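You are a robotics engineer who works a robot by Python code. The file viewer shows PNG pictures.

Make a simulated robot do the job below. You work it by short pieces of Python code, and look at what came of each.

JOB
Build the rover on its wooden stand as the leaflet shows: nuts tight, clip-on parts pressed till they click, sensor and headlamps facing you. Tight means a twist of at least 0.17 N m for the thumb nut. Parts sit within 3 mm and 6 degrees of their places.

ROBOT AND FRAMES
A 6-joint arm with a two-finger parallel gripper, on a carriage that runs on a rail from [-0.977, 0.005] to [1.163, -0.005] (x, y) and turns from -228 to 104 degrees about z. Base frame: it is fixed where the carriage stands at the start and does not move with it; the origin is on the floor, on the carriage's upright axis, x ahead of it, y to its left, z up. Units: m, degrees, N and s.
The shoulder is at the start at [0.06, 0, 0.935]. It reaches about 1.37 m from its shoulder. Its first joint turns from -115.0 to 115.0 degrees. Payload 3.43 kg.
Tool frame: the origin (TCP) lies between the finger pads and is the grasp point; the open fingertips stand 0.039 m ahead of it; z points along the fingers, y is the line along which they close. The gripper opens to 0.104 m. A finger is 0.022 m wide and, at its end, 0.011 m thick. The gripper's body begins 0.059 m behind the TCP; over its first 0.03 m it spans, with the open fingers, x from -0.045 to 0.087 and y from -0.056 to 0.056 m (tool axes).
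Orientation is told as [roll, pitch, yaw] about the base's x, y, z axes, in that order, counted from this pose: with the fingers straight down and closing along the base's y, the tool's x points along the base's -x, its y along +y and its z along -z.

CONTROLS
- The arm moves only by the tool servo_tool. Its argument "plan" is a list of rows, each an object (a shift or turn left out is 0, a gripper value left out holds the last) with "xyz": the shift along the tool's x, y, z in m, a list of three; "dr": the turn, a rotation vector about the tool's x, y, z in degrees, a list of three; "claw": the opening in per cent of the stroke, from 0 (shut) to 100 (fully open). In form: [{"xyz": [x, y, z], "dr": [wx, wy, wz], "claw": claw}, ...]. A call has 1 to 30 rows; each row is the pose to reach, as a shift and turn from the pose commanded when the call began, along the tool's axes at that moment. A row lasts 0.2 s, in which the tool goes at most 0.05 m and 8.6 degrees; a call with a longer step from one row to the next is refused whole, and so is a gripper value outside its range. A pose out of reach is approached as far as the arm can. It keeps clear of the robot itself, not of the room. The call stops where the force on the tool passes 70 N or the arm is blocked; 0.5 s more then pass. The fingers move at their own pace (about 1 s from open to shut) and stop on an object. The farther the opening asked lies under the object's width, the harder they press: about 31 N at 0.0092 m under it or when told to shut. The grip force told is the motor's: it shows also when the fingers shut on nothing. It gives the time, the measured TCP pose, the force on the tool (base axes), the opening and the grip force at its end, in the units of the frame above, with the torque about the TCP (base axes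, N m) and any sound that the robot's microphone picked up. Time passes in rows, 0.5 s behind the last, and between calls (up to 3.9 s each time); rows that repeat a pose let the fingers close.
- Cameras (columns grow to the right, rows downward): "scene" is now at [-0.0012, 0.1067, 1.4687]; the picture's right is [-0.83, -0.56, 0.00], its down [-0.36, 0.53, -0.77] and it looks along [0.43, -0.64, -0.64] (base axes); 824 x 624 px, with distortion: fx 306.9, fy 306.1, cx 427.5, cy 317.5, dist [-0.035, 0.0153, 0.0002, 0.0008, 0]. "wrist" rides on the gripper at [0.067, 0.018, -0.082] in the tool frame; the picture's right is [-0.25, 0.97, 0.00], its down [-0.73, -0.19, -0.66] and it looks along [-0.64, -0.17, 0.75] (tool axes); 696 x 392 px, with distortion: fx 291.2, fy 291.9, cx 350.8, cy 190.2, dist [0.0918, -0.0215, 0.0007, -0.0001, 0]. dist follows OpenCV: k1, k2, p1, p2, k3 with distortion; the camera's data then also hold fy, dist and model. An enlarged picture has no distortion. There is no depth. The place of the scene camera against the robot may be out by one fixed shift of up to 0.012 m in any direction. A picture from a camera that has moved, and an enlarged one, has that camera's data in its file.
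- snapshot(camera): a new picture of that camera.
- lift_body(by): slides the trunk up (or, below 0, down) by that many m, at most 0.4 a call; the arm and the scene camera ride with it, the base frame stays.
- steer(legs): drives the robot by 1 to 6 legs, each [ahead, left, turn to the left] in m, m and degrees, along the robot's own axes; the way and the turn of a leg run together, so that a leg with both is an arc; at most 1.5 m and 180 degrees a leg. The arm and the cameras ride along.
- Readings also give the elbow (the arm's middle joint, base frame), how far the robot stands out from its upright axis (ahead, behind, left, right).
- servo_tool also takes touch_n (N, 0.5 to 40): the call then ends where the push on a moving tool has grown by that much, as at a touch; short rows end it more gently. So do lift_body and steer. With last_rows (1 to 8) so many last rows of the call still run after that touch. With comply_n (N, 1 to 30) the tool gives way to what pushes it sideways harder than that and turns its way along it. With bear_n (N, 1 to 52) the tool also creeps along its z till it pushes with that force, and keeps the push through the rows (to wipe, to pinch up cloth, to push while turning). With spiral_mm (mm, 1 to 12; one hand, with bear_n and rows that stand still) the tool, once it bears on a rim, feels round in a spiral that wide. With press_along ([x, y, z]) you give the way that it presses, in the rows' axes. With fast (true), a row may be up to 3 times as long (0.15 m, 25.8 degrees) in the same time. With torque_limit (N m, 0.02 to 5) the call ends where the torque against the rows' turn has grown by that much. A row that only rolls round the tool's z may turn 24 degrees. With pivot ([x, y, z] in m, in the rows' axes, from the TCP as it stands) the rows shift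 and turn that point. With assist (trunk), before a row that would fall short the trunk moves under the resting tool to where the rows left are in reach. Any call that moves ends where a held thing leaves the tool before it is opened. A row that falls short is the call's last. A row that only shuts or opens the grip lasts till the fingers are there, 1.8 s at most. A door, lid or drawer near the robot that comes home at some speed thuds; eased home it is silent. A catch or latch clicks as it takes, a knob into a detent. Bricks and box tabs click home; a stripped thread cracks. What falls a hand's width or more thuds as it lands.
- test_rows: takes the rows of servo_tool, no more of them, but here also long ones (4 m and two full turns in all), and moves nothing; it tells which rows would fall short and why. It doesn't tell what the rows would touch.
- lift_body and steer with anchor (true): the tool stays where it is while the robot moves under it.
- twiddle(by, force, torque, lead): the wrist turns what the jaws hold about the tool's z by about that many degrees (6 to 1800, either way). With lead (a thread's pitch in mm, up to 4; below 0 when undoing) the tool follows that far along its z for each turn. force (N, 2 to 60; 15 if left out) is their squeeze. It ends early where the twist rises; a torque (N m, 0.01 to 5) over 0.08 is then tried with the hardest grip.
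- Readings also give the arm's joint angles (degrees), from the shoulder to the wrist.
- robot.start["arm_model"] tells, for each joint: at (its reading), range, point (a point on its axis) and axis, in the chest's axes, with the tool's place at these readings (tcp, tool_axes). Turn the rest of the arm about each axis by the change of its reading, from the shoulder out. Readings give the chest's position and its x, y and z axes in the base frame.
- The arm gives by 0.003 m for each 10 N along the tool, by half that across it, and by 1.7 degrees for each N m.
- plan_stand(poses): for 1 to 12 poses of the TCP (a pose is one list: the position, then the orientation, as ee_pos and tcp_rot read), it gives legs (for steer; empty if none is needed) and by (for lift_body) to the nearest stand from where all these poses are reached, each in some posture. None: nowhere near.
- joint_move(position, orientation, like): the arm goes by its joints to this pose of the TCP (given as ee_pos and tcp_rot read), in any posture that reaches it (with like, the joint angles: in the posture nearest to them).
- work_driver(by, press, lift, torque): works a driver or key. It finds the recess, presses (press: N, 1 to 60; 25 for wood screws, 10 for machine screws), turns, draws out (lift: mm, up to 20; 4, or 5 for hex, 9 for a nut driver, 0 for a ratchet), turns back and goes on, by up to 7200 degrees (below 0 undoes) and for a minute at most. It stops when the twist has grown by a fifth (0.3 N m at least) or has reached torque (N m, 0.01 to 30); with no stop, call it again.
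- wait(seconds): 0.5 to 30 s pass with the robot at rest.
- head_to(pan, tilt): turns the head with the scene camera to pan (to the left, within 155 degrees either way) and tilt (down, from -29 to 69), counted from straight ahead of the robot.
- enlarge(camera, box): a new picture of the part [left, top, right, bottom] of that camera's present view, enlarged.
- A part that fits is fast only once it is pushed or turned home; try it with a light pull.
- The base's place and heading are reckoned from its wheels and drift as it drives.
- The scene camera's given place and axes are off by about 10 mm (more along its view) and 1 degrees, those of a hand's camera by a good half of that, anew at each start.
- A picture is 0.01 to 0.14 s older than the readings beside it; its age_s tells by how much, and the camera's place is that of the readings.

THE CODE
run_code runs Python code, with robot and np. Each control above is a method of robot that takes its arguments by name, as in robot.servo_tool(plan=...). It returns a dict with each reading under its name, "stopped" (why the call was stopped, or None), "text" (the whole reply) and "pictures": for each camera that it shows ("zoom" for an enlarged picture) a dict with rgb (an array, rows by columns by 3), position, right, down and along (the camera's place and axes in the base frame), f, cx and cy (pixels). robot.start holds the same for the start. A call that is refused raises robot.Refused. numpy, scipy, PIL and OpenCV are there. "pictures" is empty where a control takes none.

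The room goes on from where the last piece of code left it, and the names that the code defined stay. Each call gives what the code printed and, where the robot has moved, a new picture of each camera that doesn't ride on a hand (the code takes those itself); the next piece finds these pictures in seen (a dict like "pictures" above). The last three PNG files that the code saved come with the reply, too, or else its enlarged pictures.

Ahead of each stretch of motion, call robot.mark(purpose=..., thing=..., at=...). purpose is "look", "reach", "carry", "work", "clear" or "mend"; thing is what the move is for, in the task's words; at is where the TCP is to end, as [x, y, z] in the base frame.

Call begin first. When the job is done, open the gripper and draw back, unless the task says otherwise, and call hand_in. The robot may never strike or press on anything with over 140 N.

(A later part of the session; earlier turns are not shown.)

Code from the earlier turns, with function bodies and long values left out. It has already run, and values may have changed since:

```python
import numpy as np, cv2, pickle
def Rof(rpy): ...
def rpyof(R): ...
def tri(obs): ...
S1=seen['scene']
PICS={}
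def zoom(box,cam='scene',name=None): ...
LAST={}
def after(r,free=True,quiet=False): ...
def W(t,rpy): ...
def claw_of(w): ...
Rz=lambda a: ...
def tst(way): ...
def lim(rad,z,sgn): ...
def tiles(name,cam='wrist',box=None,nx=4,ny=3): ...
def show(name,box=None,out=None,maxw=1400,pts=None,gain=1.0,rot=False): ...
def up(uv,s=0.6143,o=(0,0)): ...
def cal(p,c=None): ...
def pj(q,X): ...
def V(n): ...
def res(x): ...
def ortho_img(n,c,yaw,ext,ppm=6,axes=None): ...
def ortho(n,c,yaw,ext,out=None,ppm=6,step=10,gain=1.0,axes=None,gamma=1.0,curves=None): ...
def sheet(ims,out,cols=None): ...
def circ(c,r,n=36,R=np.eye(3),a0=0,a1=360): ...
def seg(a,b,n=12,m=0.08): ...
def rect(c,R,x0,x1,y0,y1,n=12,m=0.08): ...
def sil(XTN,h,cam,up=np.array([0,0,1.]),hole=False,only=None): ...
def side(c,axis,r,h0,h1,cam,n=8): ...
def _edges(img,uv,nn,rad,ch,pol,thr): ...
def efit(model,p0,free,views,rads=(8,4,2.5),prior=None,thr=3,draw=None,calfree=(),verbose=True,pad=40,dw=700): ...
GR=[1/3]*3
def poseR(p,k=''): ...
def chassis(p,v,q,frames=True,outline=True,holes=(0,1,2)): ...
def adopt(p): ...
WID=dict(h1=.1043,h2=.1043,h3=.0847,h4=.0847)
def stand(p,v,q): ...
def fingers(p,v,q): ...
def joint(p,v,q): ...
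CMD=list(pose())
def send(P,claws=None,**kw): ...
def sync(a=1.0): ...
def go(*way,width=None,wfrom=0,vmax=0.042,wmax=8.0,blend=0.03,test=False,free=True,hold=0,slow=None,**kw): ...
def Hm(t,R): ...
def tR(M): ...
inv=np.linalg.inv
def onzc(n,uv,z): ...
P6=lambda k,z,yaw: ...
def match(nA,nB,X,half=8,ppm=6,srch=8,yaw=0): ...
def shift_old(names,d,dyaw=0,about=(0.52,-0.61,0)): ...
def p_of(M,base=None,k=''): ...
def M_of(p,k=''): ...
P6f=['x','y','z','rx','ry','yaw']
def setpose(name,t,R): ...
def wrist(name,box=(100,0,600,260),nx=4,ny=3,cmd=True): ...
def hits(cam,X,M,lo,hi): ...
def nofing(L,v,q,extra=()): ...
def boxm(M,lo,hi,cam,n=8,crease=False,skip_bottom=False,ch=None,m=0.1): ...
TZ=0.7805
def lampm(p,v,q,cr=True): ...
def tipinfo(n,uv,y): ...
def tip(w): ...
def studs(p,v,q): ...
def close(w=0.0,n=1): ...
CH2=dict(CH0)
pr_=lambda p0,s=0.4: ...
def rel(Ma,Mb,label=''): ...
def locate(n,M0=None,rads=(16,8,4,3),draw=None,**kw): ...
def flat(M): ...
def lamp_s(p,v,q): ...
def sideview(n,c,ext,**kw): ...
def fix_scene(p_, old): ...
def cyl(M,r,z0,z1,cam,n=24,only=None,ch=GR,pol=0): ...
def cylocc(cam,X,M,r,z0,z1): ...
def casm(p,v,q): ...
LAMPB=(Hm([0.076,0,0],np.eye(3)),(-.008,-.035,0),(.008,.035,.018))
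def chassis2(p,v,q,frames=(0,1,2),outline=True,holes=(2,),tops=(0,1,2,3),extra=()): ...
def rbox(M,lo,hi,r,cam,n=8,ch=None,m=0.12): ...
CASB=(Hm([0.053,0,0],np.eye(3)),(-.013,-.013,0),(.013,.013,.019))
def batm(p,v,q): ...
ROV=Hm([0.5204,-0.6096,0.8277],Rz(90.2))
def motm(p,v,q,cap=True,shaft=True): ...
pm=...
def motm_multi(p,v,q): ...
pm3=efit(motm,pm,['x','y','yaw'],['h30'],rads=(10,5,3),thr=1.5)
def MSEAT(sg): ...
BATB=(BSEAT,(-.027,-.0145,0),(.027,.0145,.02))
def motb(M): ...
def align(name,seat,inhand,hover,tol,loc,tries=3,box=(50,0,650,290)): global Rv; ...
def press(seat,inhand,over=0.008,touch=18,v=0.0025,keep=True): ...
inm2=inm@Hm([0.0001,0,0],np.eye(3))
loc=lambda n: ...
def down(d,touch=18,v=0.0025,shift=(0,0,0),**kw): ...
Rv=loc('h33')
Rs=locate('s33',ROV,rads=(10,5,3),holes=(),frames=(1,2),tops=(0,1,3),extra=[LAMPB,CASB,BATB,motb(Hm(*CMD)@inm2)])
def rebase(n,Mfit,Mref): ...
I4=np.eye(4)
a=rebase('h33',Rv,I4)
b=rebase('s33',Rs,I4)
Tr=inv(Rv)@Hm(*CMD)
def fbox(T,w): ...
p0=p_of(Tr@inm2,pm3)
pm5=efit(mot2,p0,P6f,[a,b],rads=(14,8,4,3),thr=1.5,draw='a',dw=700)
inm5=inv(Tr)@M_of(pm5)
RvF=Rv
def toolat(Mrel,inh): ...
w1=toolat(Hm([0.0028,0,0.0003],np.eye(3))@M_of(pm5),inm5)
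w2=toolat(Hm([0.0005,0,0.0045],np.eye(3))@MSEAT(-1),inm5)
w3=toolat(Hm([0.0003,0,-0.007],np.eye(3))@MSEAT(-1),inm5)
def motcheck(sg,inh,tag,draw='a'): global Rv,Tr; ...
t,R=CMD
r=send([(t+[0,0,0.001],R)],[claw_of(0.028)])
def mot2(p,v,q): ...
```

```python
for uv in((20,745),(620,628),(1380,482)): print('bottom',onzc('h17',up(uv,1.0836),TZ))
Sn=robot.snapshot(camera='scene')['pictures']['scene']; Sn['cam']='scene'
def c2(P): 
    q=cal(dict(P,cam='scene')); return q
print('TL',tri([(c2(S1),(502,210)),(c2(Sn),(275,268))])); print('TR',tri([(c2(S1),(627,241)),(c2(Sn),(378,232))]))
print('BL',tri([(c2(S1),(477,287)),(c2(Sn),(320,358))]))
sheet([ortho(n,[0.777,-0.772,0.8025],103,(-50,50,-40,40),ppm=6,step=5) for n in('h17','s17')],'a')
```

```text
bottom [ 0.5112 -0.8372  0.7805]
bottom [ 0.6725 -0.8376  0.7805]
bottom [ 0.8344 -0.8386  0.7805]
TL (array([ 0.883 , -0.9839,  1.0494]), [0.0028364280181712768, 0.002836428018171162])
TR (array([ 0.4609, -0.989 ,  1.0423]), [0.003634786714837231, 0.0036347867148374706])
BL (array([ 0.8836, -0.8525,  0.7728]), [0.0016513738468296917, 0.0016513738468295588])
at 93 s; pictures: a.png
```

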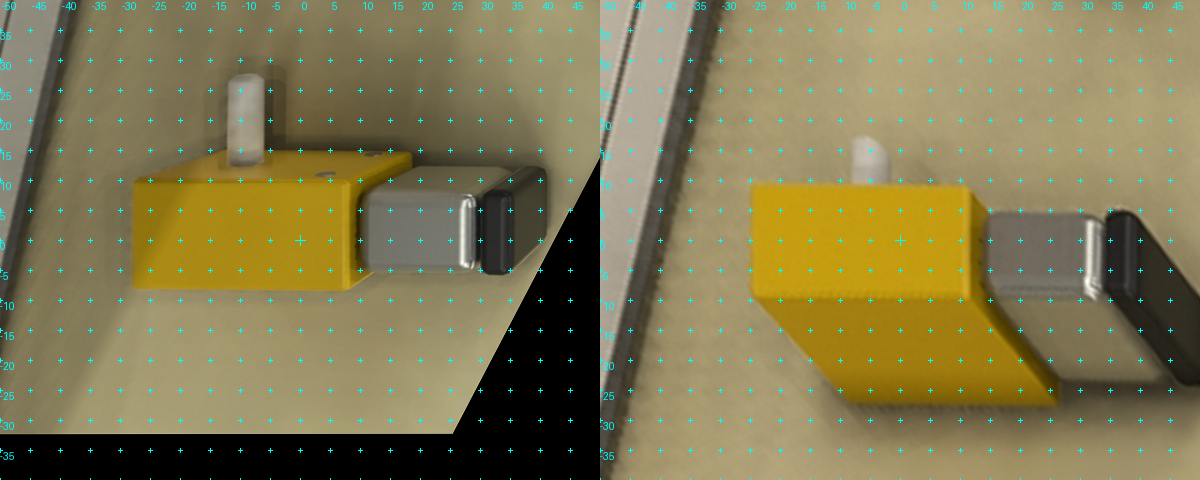

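```python
ROV=Hm([0.5211,-0.6106,0.8277],Rz(89.95))
mb=np.array([0.777,-0.772,0])+Rz(103)@[0.0,0.001,0]
robot.mark(purpose="reach",thing="motor",at=[*mb[:2],0.815])
go(W([0.755,-0.757,0.895],-78),W([*mb[:2],0.845],-77),width=0.032)
wrist('h36',box=(150,0,550,260),nx=3,ny=2)
c=mb+Rz(103)@[0.004,0,0]; pmB=dict(pm); pmB.update(x=c[0],y=c[1],z=TZ,yaw=103,sg=1,rx=0,ry=0)
pB1=efit(motm,pmB,['x','y','yaw'],['h36'],rads=(18,8,4,3),thr=1.5,draw='a',dw=500)
assert np.hypot(pB1['x']-c[0],pB1['y']-c[1])<0.004
g=(M_of(pB1)@[-0.004,0,0,1])[:3]; g[2]=TZ+0.0105+tip(0.019); yw=pB1['yaw']-180
go(W(g+[0,0,0.02],yw),W(g,yw),vmax=0.018,blend=0.01)
wrist('h37',box=(150,0,550,260),nx=3,ny=2)
pB2=efit(motm,pB1,['x','y','yaw'],['h37'],rads=(14,6,3),thr=1.5); print(inv(Hm(*CMD))@M_of(pB2)[:,3])
pB2z=efit(motm,pB2,['x','y','z','yaw'],['h37'],rads=(5,3),thr=1.5,draw='b',dw=500); print(inv(Hm(*CMD))@M_of(pB2z)[:,3])
```

```text
t 94.8 pos [ 0.7752 -0.7746  0.8442] rpy [ -0.05   0.1  -77.04] F [0.2, 0.9, -0.3] T [0.03, -0.02, -0.04] w 0.0318 gf 0.2 J [-12.5, 42.2, 0.0, 104.0, -0.2, 33.8, -37.3] stop None ["joints allow a turn about the tool's z of: [210.0, -130.0]"]
   meas-cmd mm [-0.85 -2.4  -0.82] deg [ 0.08  0.07 -0.04]
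x=0.77580(0.00004)  y=-0.76781(0.00005)  yaw=102.41942(0.08322)
{'h36': (57, 0.39)}
t 95.7 pos [ 0.776  -0.7734  0.8133] rpy [ -0.14  -0.02 -77.59] F [-0.2, 0.3, 0.8] T [0.02, 0.01, -0.02] w 0.0318 gf 0.1 J [-12.5, 44.1, 0.0, 104.8, -0.1, 31.0, -36.9] stop None ["joints allow a turn about the tool's z of: [210.0, -130.0]"]
   meas-cmd mm [-0.64 -1.68 -1.11] deg [-0.05  0.13 -0.01]
x=0.77595(0.00003)  y=-0.76885(0.00005)  yaw=102.49890(0.07583)
{'h37': (52, 0.45)}
[ 0.0029 -0.0001  0.034   1.    ]
x=0.77595(0.00003)  y=-0.76907(0.00009)  z=0.78030(0.00011)  yaw=102.53833(0.06774)
{'h37': (52, 0.26)}
[ 0.0027 -0.0001  0.0342  1.    ]
at 96 s; pictures: scene, a.png, b.png
```

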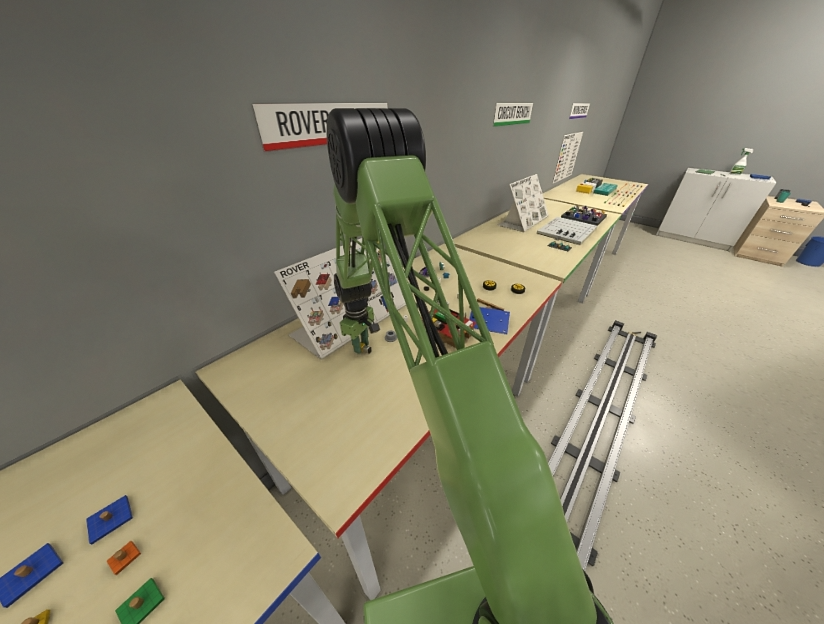

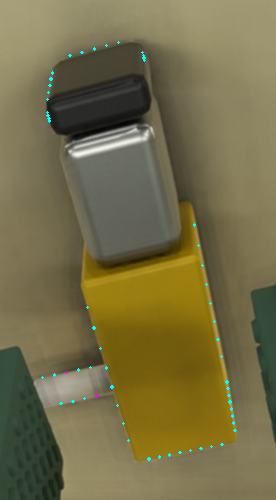

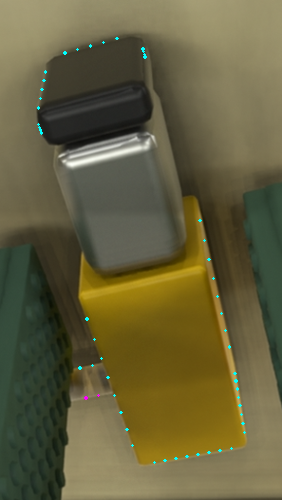

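```python
close(0.007)
wrist('h38',box=(150,0,550,260),nx=3,ny=2)
pm3=efit(motm,pB2z,['x','y','yaw'],['h38'],rads=(10,5,3),thr=1.5); inm=inv(Hm(*CMD))@M_of(pm3); print(inm[:3,3],np.degrees(np.arctan2(inm[1,0],inm[0,0])))
tp,Rp=tR(ROV@MSEAT(1)@inv(inm)); print(tp,rpyof(Rp))
robot.mark(purpose="carry",thing="motor",at=list(tp))
t,R=CMD
go(W(t+[-0.008,0.006,0.085],R),W(tp+[0,0,0.052],Rp),W(tp+[0,0,0.0115],Rp),vmax=0.04)
wrist('h39',box=(50,0,650,290)); show('h39')
MOTA=motb(ROV@MSEAT(-1))
loc=lambda n,**k:locate(n,Rv,holes=(),frames=(0,1,2),extra=[LAMPB,CASB,BATB,MOTA,motb(Hm(*CMD)@inm)],**k)
Rv=loc('h39',draw='a')
pm4=efit(motm,p_of(Hm(*CMD)@inm,pm3),['x','y','yaw'],['h39'],rads=(5,3),thr=1.5); rel(inm,inv(Hm(*CMD))@M_of(pm4),'slip')
rel(Rv@MSEAT(1),Hm(*CMD)@inm,'motor in seat')
```

```text
t 96.5 pos [ 0.776  -0.7734  0.8135] rpy [ -0.15  -0.03 -77.59] F [-0.6, -0.1, 0.5] T [-0.01, 0.01, 0.02] w 0.0194 gf 31.2 J [-12.5, 44.1, 0.0, 104.8, -0.1, 31.0, -36.9] stop None ['mean force: [0.05, 0.04, -0.06]', "joints allow a turn about the tool's z of: [210.0, -130.0]"]
x=0.77584(0.00004)  y=-0.76909(0.00004)  yaw=102.61290(0.08222)
{'h38': (28, 0.13)}
[ 0.0027 -0.0002  0.0342] -0.19347890587353786
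[ 0.4755 -0.6328  0.8619] [  0.       0.     -90.2435]
t 99.4 pos [ 0.4743 -0.6337  0.873 ] rpy [ -0.1   -0.29 -90.35] F [0.0, -0.1, -0.5] T [0.0, -0.01, 0.03] w 0.0189 gf 30.7 J [10.4, 44.1, 0.0, 94.0, 0.2, 41.7, -47.2] stop None ["joints allow a turn about the tool's z of: [220.0, -120.0]"]
   meas-cmd mm [-1.21 -0.83 -0.41] deg [-0.29  0.1  -0.11]
h39 scale 0.6264 box (0, 0, 2235, 1123) (1123, 2235, 3)
x=0.52078(0.00002)  y=-0.61064(0.00004)  z=0.82884(0.00009)  rx=-0.04452(0.04895)  ry=-0.38001(0.05874)  yaw=90.13436(0.02400)
{'h39': (84, 0.2)}
x=0.47515(0.00003)  y=-0.63001(0.00005)  yaw=90.16104(0.06835)
{'h39': (26, 0.24)}
slip mm [0.09 0.11 0.  ] deg [0.   0.   0.21]
motor in seat mm [ 0.26 -0.27 10.52] deg [ 0.04  0.38 -0.18]
at 99 s; pictures: scene, h39.png, a.png
```

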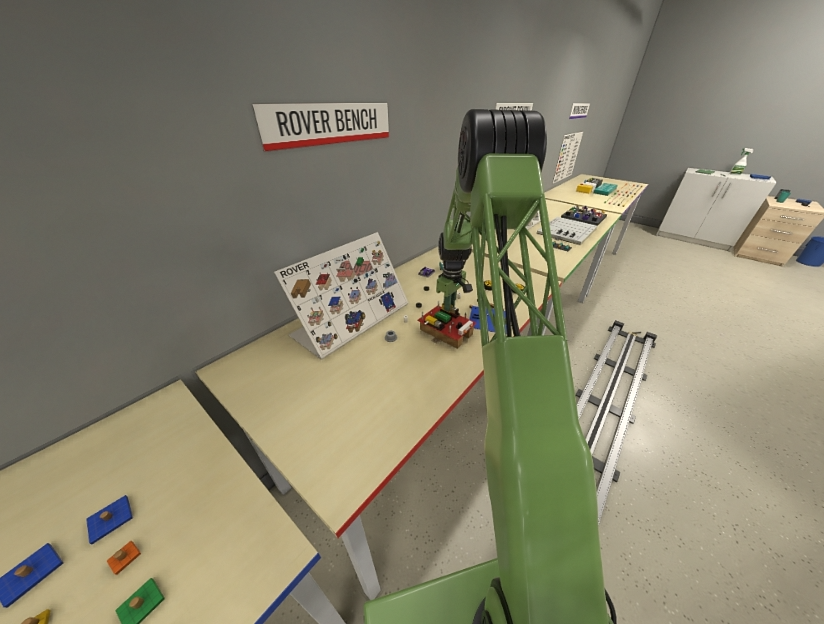

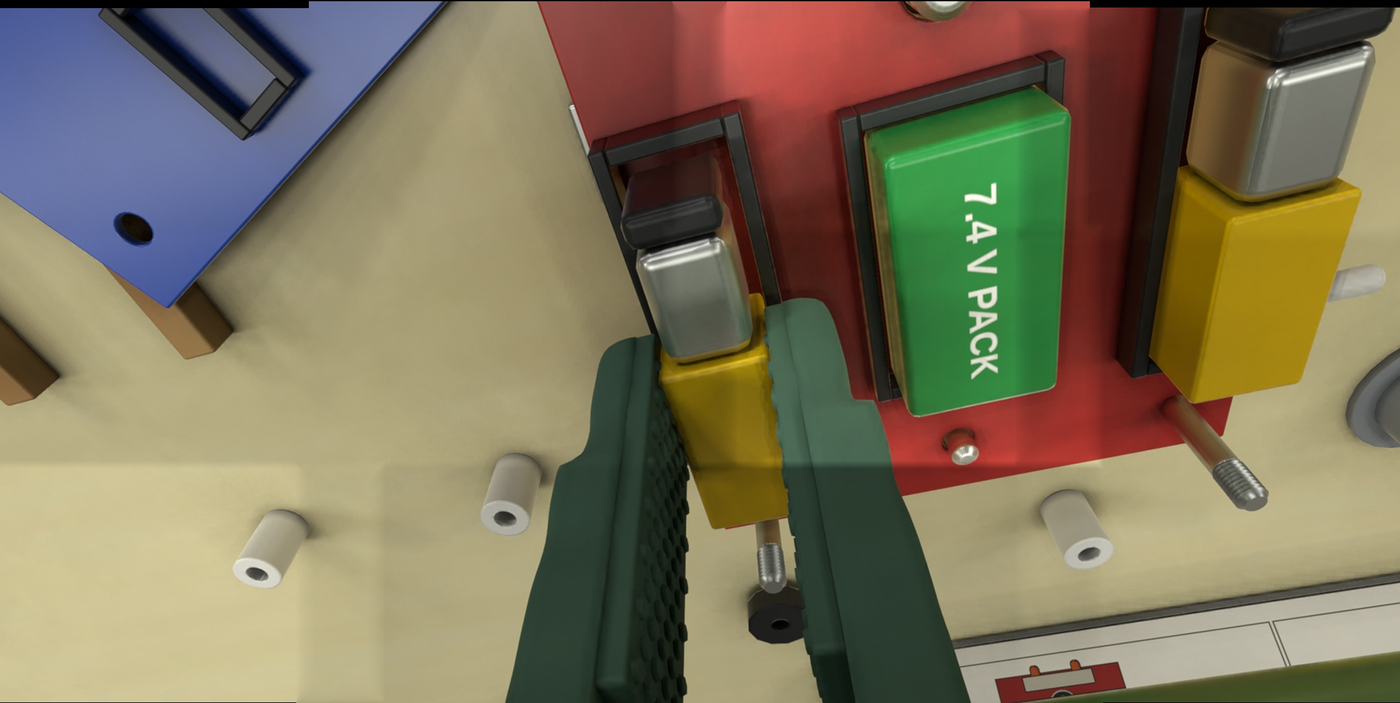

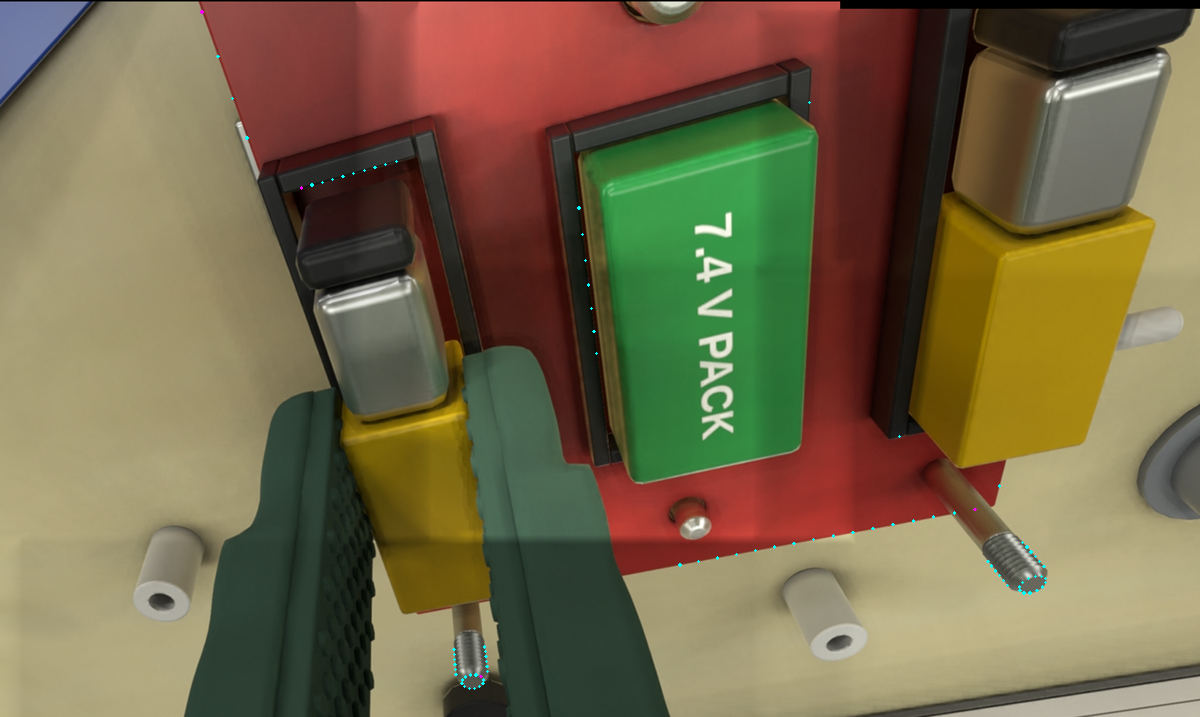

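```python
robot.mark(purpose="carry",thing="motor",at=list(CMD[0]-[0,0,0.0105]))
r=down(0.0165,touch=10)
wrist('h40',box=(50,0,650,290)); Rv=loc('h40'); rel(Rv@MSEAT(1),Hm(*CMD)@inm,'motor in seat')
pm4=efit(motm,p_of(Hm(*CMD)@inm,pm3),['x','y','yaw'],['h40'],rads=(5,3),thr=1.5); rel(inm,inv(Hm(*CMD))@M_of(pm4),'slip')
zoom([410,295,480,350],'scene','a')
```

```text
t 101.5 pos [ 0.4734 -0.633   0.8624] rpy [ -0.1   -0.27 -90.37] F [-0.2, 0.6, 0.3] T [0.0, 0.04, 0.0] w 0.0189 gf 31.3 J [10.4, 44.7, 0.0, 94.2, 0.3, 40.9, -47.2] stop stopped in row 8: the force on the tool changed by as much as was asked; the commanded pose now lies on the row's line, as far along as the tool got ["joints allow a turn about the tool's z of: [220.0, -120.0]", "stopped in row 8: the force on the tool changed by as much as was asked; the commanded pose now lies on the row's line, as far along as the tool got"]
   meas-cmd mm [-2.13 -0.2   5.57] deg [-0.27  0.1  -0.13]
   cmd now [ 0.4755 -0.6328  0.8625]
x=0.52074(0.00002)  y=-0.61065(0.00005)  z=0.82799(0.00007)  rx=-0.03558(0.04288)  ry=-0.39010(0.05006)  yaw=90.13582(0.02832)
{'h40': (78, 0.19)}
motor in seat mm [ 0.2  -0.3   0.52] deg [ 0.03  0.39 -0.19]
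x=0.47525(0.00003)  y=-0.62999(0.00004)  yaw=89.92974(0.06150)
{'h40': (22, 0.12)}
slip mm [0.1  0.01 0.  ] deg [ 0.    0.   -0.02]
at 101 s; pictures: scene, a.png
```

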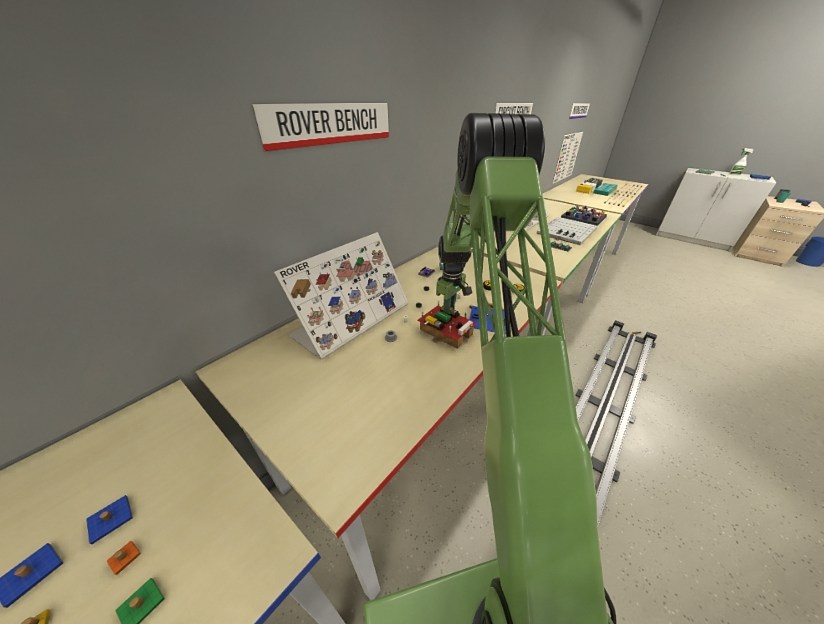

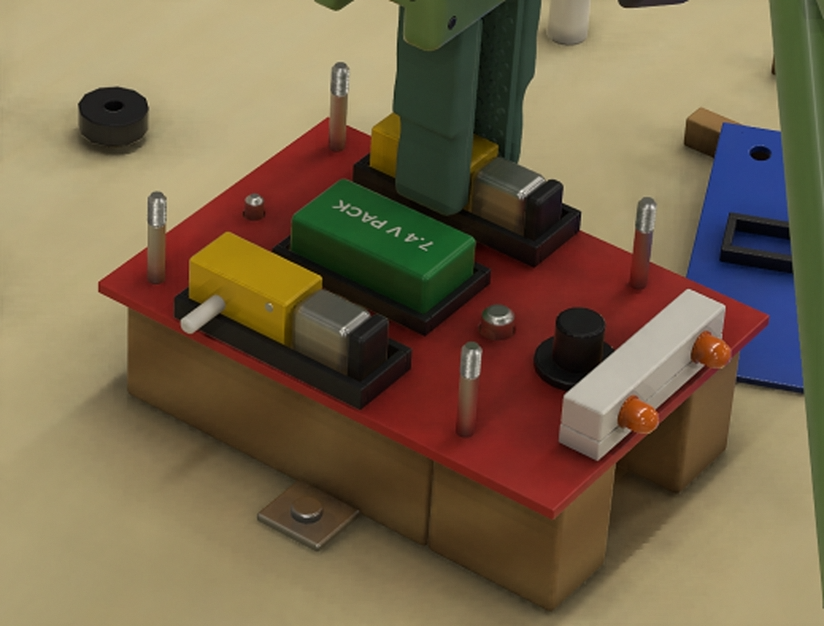

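```python
MOTB=motb(ROV@MSEAT(1))
robot.mark(purpose="clear",thing="motor",at=list(CMD[0]+[0,0,0.045]))
t,R=CMD
r=send([(t+[0,0,0.001],R)],[claw_of(0.028)]); after(r,False)
sp=np.array([0.5655,-0.764,0])
robot.mark(purpose="reach",thing="spacer",at=[*sp[:2],0.815])
go(W(t+[0,0,0.042],R),W([0.555,-0.75,0.905],-90),W([*sp[:2],0.843],-90),width=0.030,wfrom=2)
wrist('h41',box=(200,20,500,230),nx=2,ny=2)
def spm(p,v,q):
    M=M_of(p); cam=q['position']; u=M[:3,2]; top=M[:3,3]+u*p['h']
    X,T,N=circ(top,p['ri'],20,M[:3,:3]); L=[(X,T,np.ones(20,bool),GR,0)]
    L.append(cyl(M,p['ro'],0,p['h'],cam,36,ch=[-.5,0,1]))
    L.append((*side(M[:3,3],u,p['ro'],0.003,p['h']-0.003,cam,5),[-.5,0,1],0))
    return nofing(L,v,q)
psp=dict(x=sp[0],y=sp[1],z=TZ,rx=0,ry=0,yaw=0,ro=.0072,ri=.0035,h=.023)
def darkspot(n,X,z,rad=9,thr=None):
    """centre of the dark hole near X on the plane z"""
    a=ortho_img(n,[X[0],X[1],z],0,(-rad,rad,-rad,rad),6).astype(np.float32).mean(2); yy,xx=np.mgrid[-27:28,-27:28]/6; rr=np.hypot(xx,yy)
    k=np.where(rr<3.2,-1/np.sum(rr<3.2),np.where((rr>3.9)&(rr<4.6),1/np.sum((rr>3.9)&(rr<4.6)),0)); c=cv2.filter2D(a,-1,k.astype(np.float32),borderType=cv2.BORDER_REPLICATE)
    j,i=np.unravel_index(c.argmax(),c.shape); return np.array([X[0]+(i/6-rad)*1e-3,X[1]+(rad-j/6)*1e-3])
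psp['x'],psp['y']=darkspot('h41',sp,TZ+.023)
ps1=efit(spm,psp,['x','y'],['h41'],rads=(6,3),thr=1.5)
ps1=efit(spm,ps1,['x','y','ro','ri','h'],['h41'],rads=(5,3),thr=1.5,draw='a',dw=500); show('h41',maxw=800)
```

```text
t 102.2 pos [ 0.4735 -0.6328  0.8628] rpy [ -0.1   -0.26 -90.37] F [1.2, -0.5, -0.3] T [0.0, 0.04, -0.04] w 0.0277 gf 0.0 J [10.4, 44.6, 0.0, 94.3, 0.3, 40.9, -47.2] stop None ["joints allow a turn about the tool's z of: [220.0, -120.0]"]
t 104.1 pos [ 0.5651 -0.7663  0.8436] rpy [ -0.03  -0.   -90.06] F [1.0, 0.1, -0.1] T [0.01, 0.02, 0.0] w 0.0296 gf 0.0 J [0.2, 48.2, 0.0, 88.7, 0.1, 43.2, -37.1] stop None ["joints allow a turn about the tool's z of: [210.0, -130.0]"]
   meas-cmd mm [-0.38 -2.25  0.59] deg [-0.    0.03 -0.06]
x=0.56583(0.00005)  y=-0.76384(0.00004)
{'h41': (65, 0.96)}
x=0.56576(0.00003)  y=-0.76412(0.00010)  ro=0.00748(0.00004)  ri=0.00335(0.00004)  h=0.02213(0.00022)
{'h41': (66, 0.4)}
h41 scale 0.7498 box (0, 0, 1067, 747) (747, 1067, 3)
at 104 s; pictures: scene, a.png, h41.png
```

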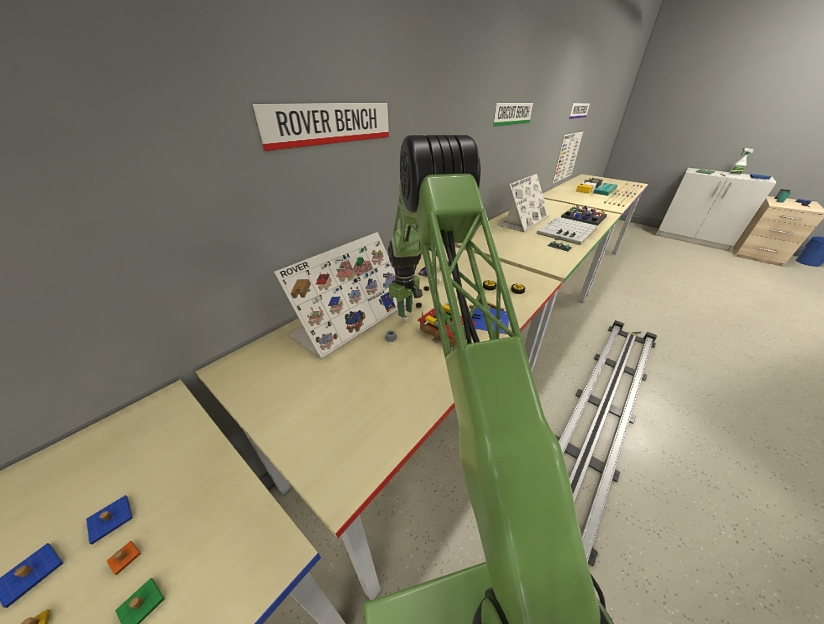

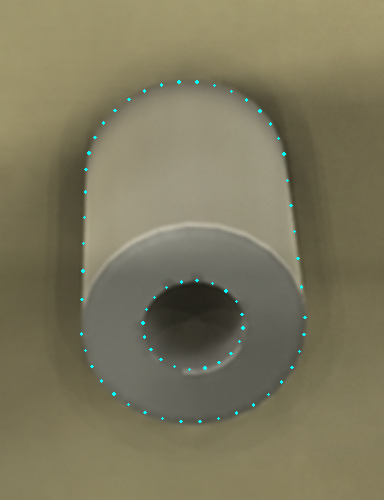

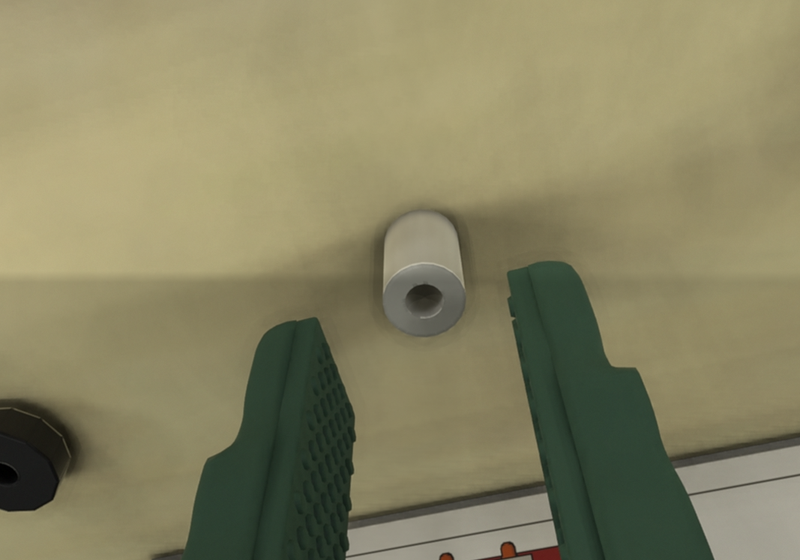

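```python
psp.update(ro=.00748,ri=.0034,h=.0225)
def STUD(i): 
    sx,sg=((CH2['stf'],1),(CH2['stf'],-1),(CH2['str'],1),(CH2['str'],-1))[i]; return Hm([sx,sg*CH2['sty'],0],np.eye(3))
SPB=[]
def grab_spacer(p,tag,yaw=-90):
    g=np.array([p['x'],p['y'],TZ+0.012+tip(0.015)])
    go(W(g+[0,0,0.018],yaw),W(g,yaw),vmax=0.018,blend=0.01)
    wrist('g'+tag,box=(200,20,500,230),nx=2,ny=2)
    p1=efit(spm,p,['x','y'],['g'+tag],rads=(12,6,3),thr=1.5); p1=efit(spm,p1,['x','y','z'],['g'+tag],rads=(4,3),thr=1.5,prior=dict(z=(TZ,.001)))
    e=(inv(Hm(*CMD))@M_of(p1))[:3,3]; print('before closing',e); assert abs(e[0])<.003 and abs(e[1])<.003
    close(0.003)
    wrist('c'+tag,box=(200,20,500,230),nx=2,ny=2)
    p2=efit(spm,p_of(Hm(*CMD)@Hm([e[0],0,e[2]],np.eye(3))@Hm([0,0,0],CMD[1].T),p1),['x','y'],['c'+tag],rads=(8,4,3),thr=1.5,draw='b',dw=400)
    ins=inv(Hm(*CMD))@M_of(p2); print('in hand',ins[:3,3]); return ins,p2
def carry_spacer(ins,i,tag,yaw=-90,hover=0.048):
    global Rv
    R=Rof([0,0,yaw]); tp=(ROV@STUD(i))[:3,3]-R@ins[:3,3]
    robot.mark(purpose="carry",thing="spacer",at=list(tp))
    t=CMD[0]; d=(tp-t); d[2]=0; d/=np.linalg.norm(d)
    go(W(t+[0,0,0.10]+0.004*d,CMD[1]),W(tp+[0,0,hover+0.022],R),W(tp+[0,0,hover],R),vmax=0.04)
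    wrist('h'+tag,box=(50,0,650,290))
    ex=[LAMPB,CASB,BATB,MOTA,MOTB,(inv(ROV)@Hm(*CMD)@ins,(-.008,-.008,0),(.008,.008,.023))]+SPB
    Rv=locate('h'+tag,ROV,holes=(),extra=ex,draw='a')
    D=inv(Rv@STUD(i))@Hm(*CMD)@ins; print('spacer to stud (rover mm)',np.round(D[:3,3]*1e3,2)); return D
ins,p2=grab_spacer({**psp,'x':ps1['x'],'y':ps1['y']},'42')
D=carry_spacer(ins,3,'43')
```

```text
t 105.0 pos [ 0.5644 -0.7659  0.8143] rpy [  0.01  -0.01 -90.12] F [-0.6, 1.0, -0.5] T [0.02, 0.01, -0.01] w 0.0296 gf 0.1 J [0.2, 49.7, 0.0, 89.3, 0.1, 41.1, -37.2] stop None ["joints allow a turn about the tool's z of: [210.0, -130.0]"]
   meas-cmd mm [-1.34 -1.82 -0.95] deg [-0.01 -0.01 -0.12]
x=0.56579(0.00002)  y=-0.76398(0.00003)
{'g42': (66, 0.45)}
x=0.56579(0.00004)  y=-0.76399(0.00015)  z=0.78049(0.00022)
{'g42': (66, 0.45)}
before closing [0.0001 0.     0.0347]
t 105.8 pos [ 0.5644 -0.7658  0.8144] rpy [  0.01  -0.01 -90.12] F [-0.1, 0.0, 0.3] T [-0.02, -0.01, 0.02] w 0.015 gf 30.6 J [0.2, 49.7, 0.0, 89.3, 0.1, 41.0, -37.2] stop None ['mean force: [-0.02, 0.01, 0.17]', "joints allow a turn about the tool's z of: [210.0, -130.0]"]
x=0.56571(0.00003)  y=-0.76409(0.00004)
{'c42': (42, 0.62)}
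in hand [ 0.     -0.0001  0.0347]
t 107.5 pos [ 0.5667 -0.6834  0.9105] rpy [  0.02  -0.06 -90.08] F [-0.3, 0.6, -0.1] T [0.0, 0.04, 0.0] w 0.015 gf 30.3 J [3.6, 40.2, 0.0, 97.0, 0.1, 42.8, -40.6] stop None ["joints allow a turn about the tool's z of: [210.0, -130.0]"]
   meas-cmd mm [-1.23 -1.09  0.1 ] deg [-0.06 -0.02 -0.08]
x=0.52125(0.00004)  y=-0.61174(0.00004)  z=0.82716(0.00013)  rx=0.01906(0.06213)  ry=-0.33252(0.07166)  yaw=90.07222(0.04034)
{'h43': (81, 0.09)}
spacer to stud (rover mm) [ 1.32  0.32 48.97]
at 107 s; pictures: scene, b.png, a.png
```

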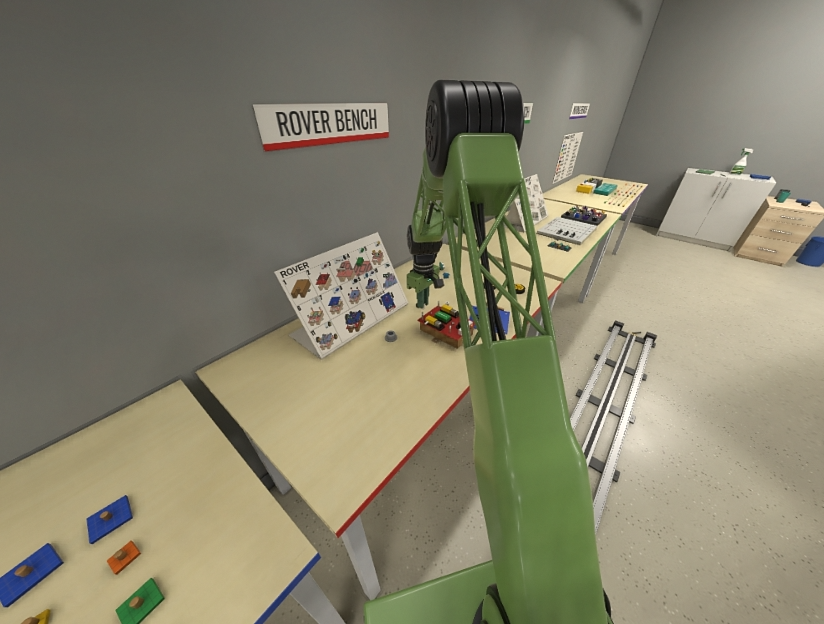

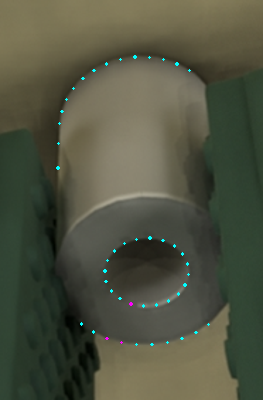

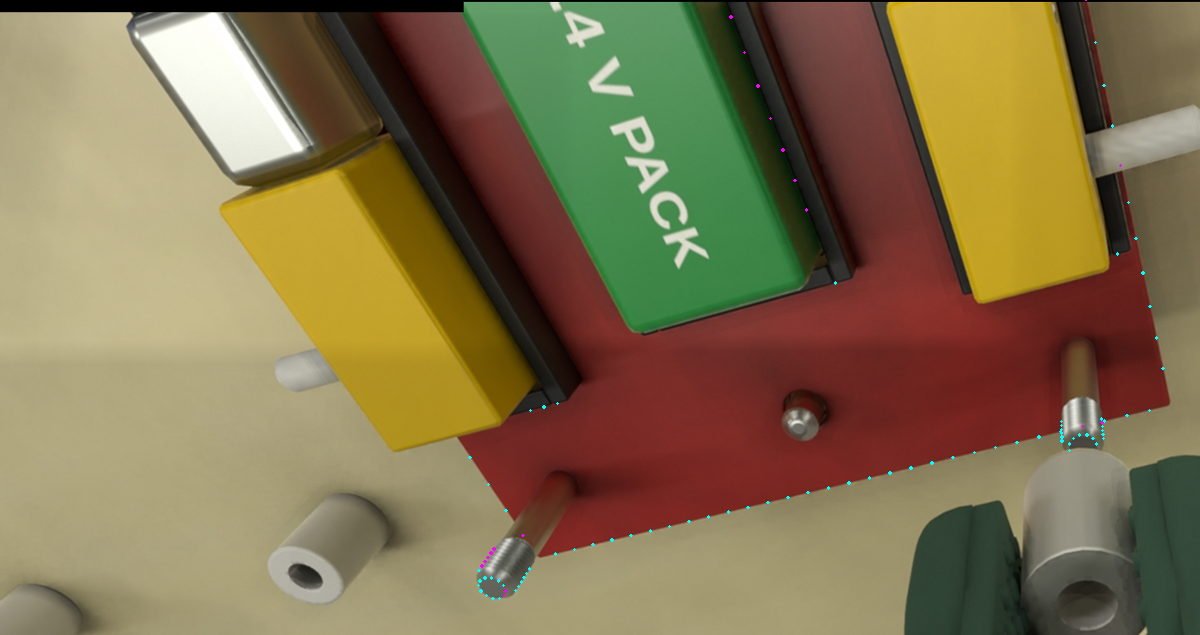

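```python
def slide_on(D,depth_over=0.003,touch=5,first=0.010,v=0.005):
    t,R=CMD; c=-(Rz(90)@np.array([D[0,3],D[1,3],0])); z=D[2,3]
    r=go(W(t+c-[0,0,first],R),W(t+c-[0,0,z+depth_over],R),vmax=v,blend=0,touch_n=touch,free=False)
    print('went down mm',round((t[2]-CMD[0][2])*1e3,1),'of',round(z*1e3,1)); return (t[2]-CMD[0][2])>z-0.003
ok=slide_on(D)
zoom([410,295,480,350],'scene','a')
```

```text
t 109.1 pos [ 0.5676 -0.6859  0.8952] rpy [  0.03  -0.02 -89.98] F [-0.1, 0.1, 0.5] T [0.0, -0.01, 0.01] w 0.015 gf 30.7 J [3.4, 41.2, 0.0, 97.3, 0.1, 41.5, -40.4] stop stopped in row 6: the force on the tool changed by as much as was asked; the commanded pose now lies on the row's line, as far along as the tool got ["joints allow a turn about the tool's z of: [210.0, -130.0]", "stopped in row 6: the force on the tool changed by as much as was asked; the commanded pose now lies on the row's line, as far along as the tool got"]
   meas-cmd mm [-0.62 -2.24 36.72] deg [-0.02 -0.03  0.02]
   cmd now [ 0.5682 -0.6837  0.8952]
went down mm 15.2 of 49.0
at 109 s; pictures: scene, a.png
```

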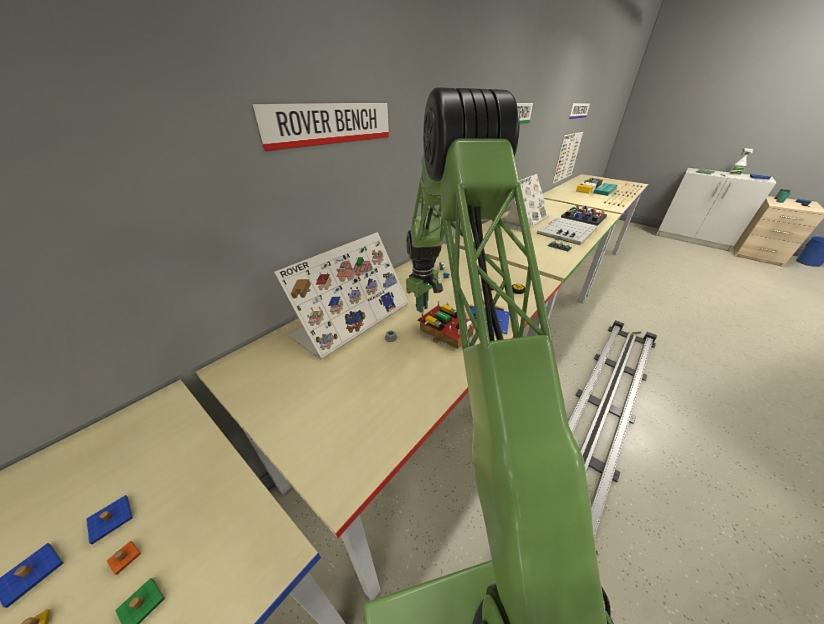

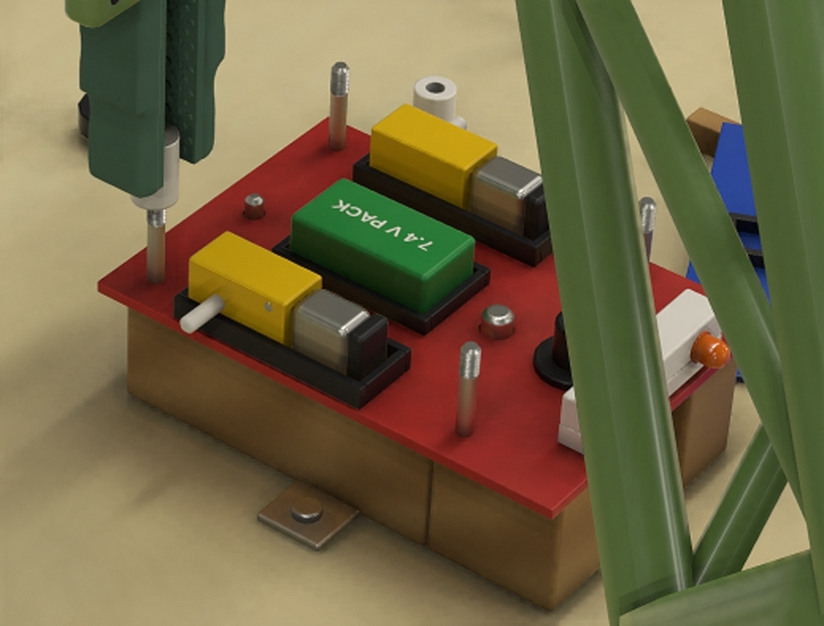

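```python
def sp_check(i,tag,ins,sbox=(405,290,485,350),draw='a'):
    global Rv
    wrist('h'+tag,box=(50,0,650,290)); tiles('s'+tag,'scene',box=sbox,nx=1,ny=1)
    ex=[LAMPB,CASB,BATB,MOTA,MOTB,(inv(ROV)@Hm(*CMD)@ins,(-.008,-.008,0),(.008,.008,.023))]+SPB
    Rv=locate('h'+tag,Rv,holes=(),extra=ex); Rs=locate('s'+tag,ROV,rads=(10,5,3),holes=(),extra=ex)
    D=inv(Rv@STUD(i))@Hm(*CMD)@ins; print('wrist: spacer to stud (rover mm)',np.round(D[:3,3]*1e3,2))
    a=rebase('h'+tag,Rv,I4); b=rebase('s'+tag,Rs,I4); Tr=inv(Rv)@Hm(*CMD)
    def m(p,v,q): return nofing(spm(p,v,q),'s33',q,fbox(Tr,.015) if v[0]=='s' else [])
    p=efit(m,p_of(Tr@ins,psp),['x','y','z'],[a,b],rads=(6,4,3),thr=1.5,draw=draw,dw=450); D2=inv(STUD(i))@M_of(p); print('stereo',np.round(D2[:3,3]*1e3,2)); return D,D2
D,D2=sp_check(3,'44',ins)
u=pj(V('h44'),(Rv@STUD(3)@[0,0,0.025,1])[:3])[0]; show('h44',(u[0]-150,u[1]-200,u[0]+150,u[1]+200),'b',maxw=600)
```

```text
x=0.52256(0.00010)  y=-0.61281(0.00010)  z=0.82553(0.00023)  rx=2.73758(0.16483)  ry=0.03844(0.10929)  yaw=88.58426(0.10080)
{'h44': (50, 0.37)}
x=0.52087(0.00055)  y=-0.60843(0.00037)  z=0.82875(0.00049)  rx=0.08442(0.06140)  ry=-0.13832(0.05005)  yaw=89.71974(0.04031)
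{'s44': (174, 0.14)}
wrist: spacer to stud (rover mm) [ 1.97  1.19 37.1 ]
x=-0.06886(0.00016)  y=-0.04573(0.00003)  z=0.03840(0.00024)
{'h44r': (48, 0.38), 's44r': (8, 1.19)}
stereo [ 2.81  1.09 38.4 ]
b scale 2.0 box (np.float64(1005.7340839374845), np.float64(297.7311469332347), np.float64(1305.7340839374845), np.float64(697.7311469332346)) (1123, 2235, 3)
at 109 s; pictures: a.png, b.png
```

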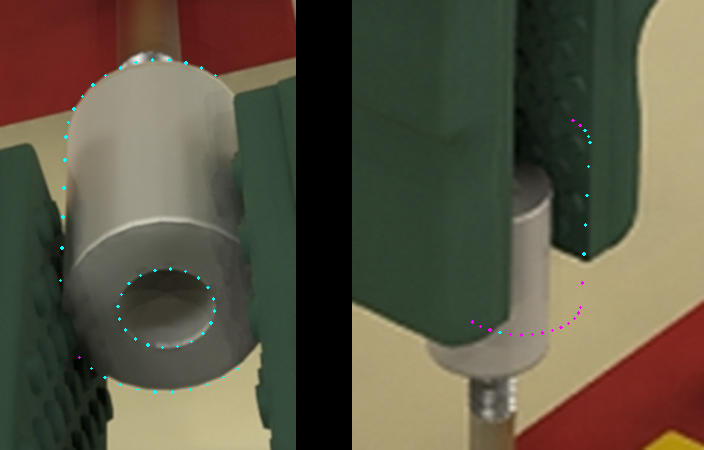

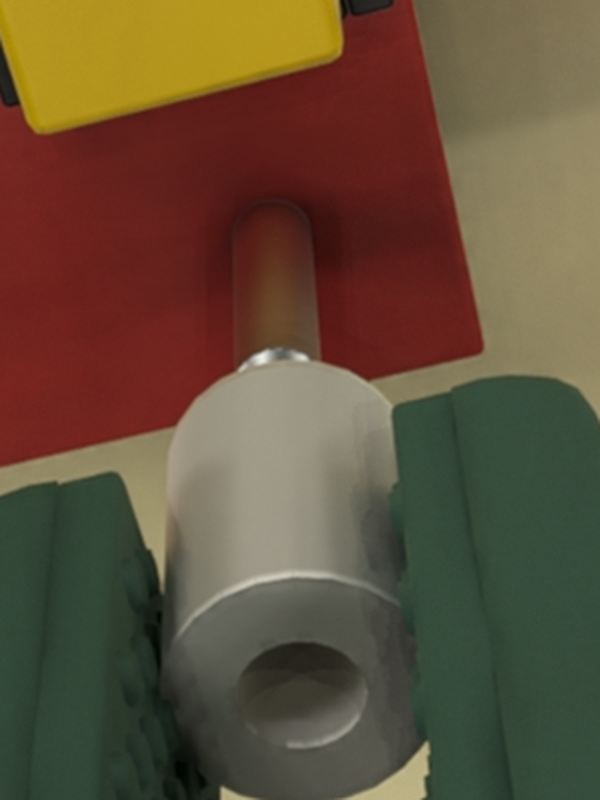

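```python
s_=open('lib4.py').read().replace("[[(d[k]-m)/s for k,(m,s) in (prior or {}).items()]]","[np.repeat([(d[k]-m)/s/16 for k,(m,s) in (prior or {}).items()],256)]")
open('lib4.py','w').write(s_); exec(s_)
def locate(n,M0=None,rads=(16,8,4,3),draw=None,**kw):
    M0=ROV if M0 is None else flat(M0); p=p_of(M0,CH2); m=lambda p,v,q:chassis2(p,v,q,**kw)
    p=efit(m,p,['x','y','z'],[n],rads=rads[:2],prior={'z':(ROV[2,3],.0005)},verbose=False)
    p=efit(m,p,P6f,[n],rads=rads[1:],prior={'rx':(0,.1),'ry':(-.1,.1),'yaw':(p['yaw'],.3),'z':(ROV[2,3],.001)},draw=draw,dw=1200)
    return M_of(p)
Rv=ROV.copy()
D,D2=sp_check(3,'44',ins)
```

```text
x=0.52086(0.00006)  y=-0.61133(0.00005)  z=0.82858(0.00011)  rx=0.01907(0.06015)  ry=-0.15944(0.05532)  yaw=90.05066(0.05452)
{'h44': (57, 0.14)}
x=0.52061(0.00042)  y=-0.60861(0.00028)  z=0.82850(0.00038)  rx=0.06659(0.04628)  ry=-0.11453(0.03881)  yaw=89.73981(0.03809)
{'s44': (173, 0.16)}
wrist: spacer to stud (rover mm) [-0.59 -0.42 32.09]
x=-0.07257(0.00013)  y=-0.04720(0.00005)  z=0.03168(0.00019)
{'h44r': (43, 0.67), 's44r': (22, 1.0)}
stereo [-0.9  -0.38 31.68]
at 109 s; pictures: a.png
```

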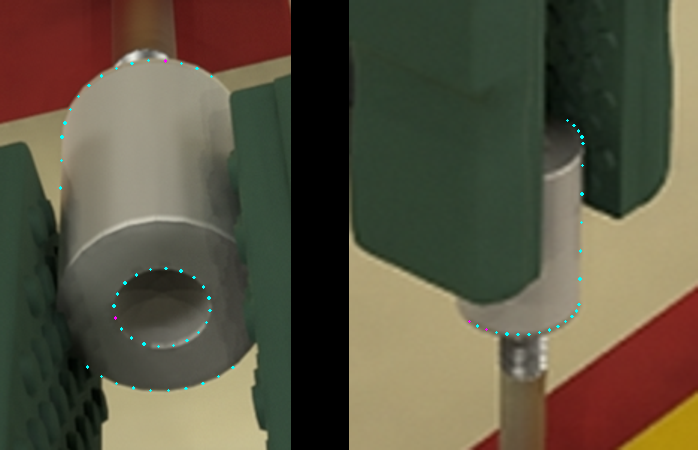

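```python
t,R=CMD; c=np.array([-0.0004,0.0008,0])
r=go(W(t+c+[0,0,0.0015],R),W(t+c-[0,0,0.036],R),vmax=0.004,blend=0,touch_n=7,free=False)
print('went down',(t[2]-CMD[0][2])*1e3)
zoom([410,295,480,350],'scene','a')
```

```text
t 111.9 pos [ 0.5673 -0.6831  0.863 ] rpy [  0.02   0.07 -90.07] F [-0.2, 1.2, 0.8] T [0.02, 0.0, 0.02] w 0.015 gf 30.6 J [3.5, 42.9, 0.0, 98.4, 0.1, 38.7, -40.5] stop stopped in row 11: the force on the tool changed by as much as was asked; the commanded pose now lies on the row's line, as far along as the tool got ["joints allow a turn about the tool's z of: [210.0, -130.0]", "stopped in row 11: the force on the tool changed by as much as was asked; the commanded pose now lies on the row's line, as far along as the tool got"]
   meas-cmd mm [-0.55 -0.28  3.8 ] deg [ 0.07 -0.02 -0.07]
   cmd now [ 0.5678 -0.6829  0.8635]
went down 31.70014053033343
at 112 s; pictures: scene, a.png
```

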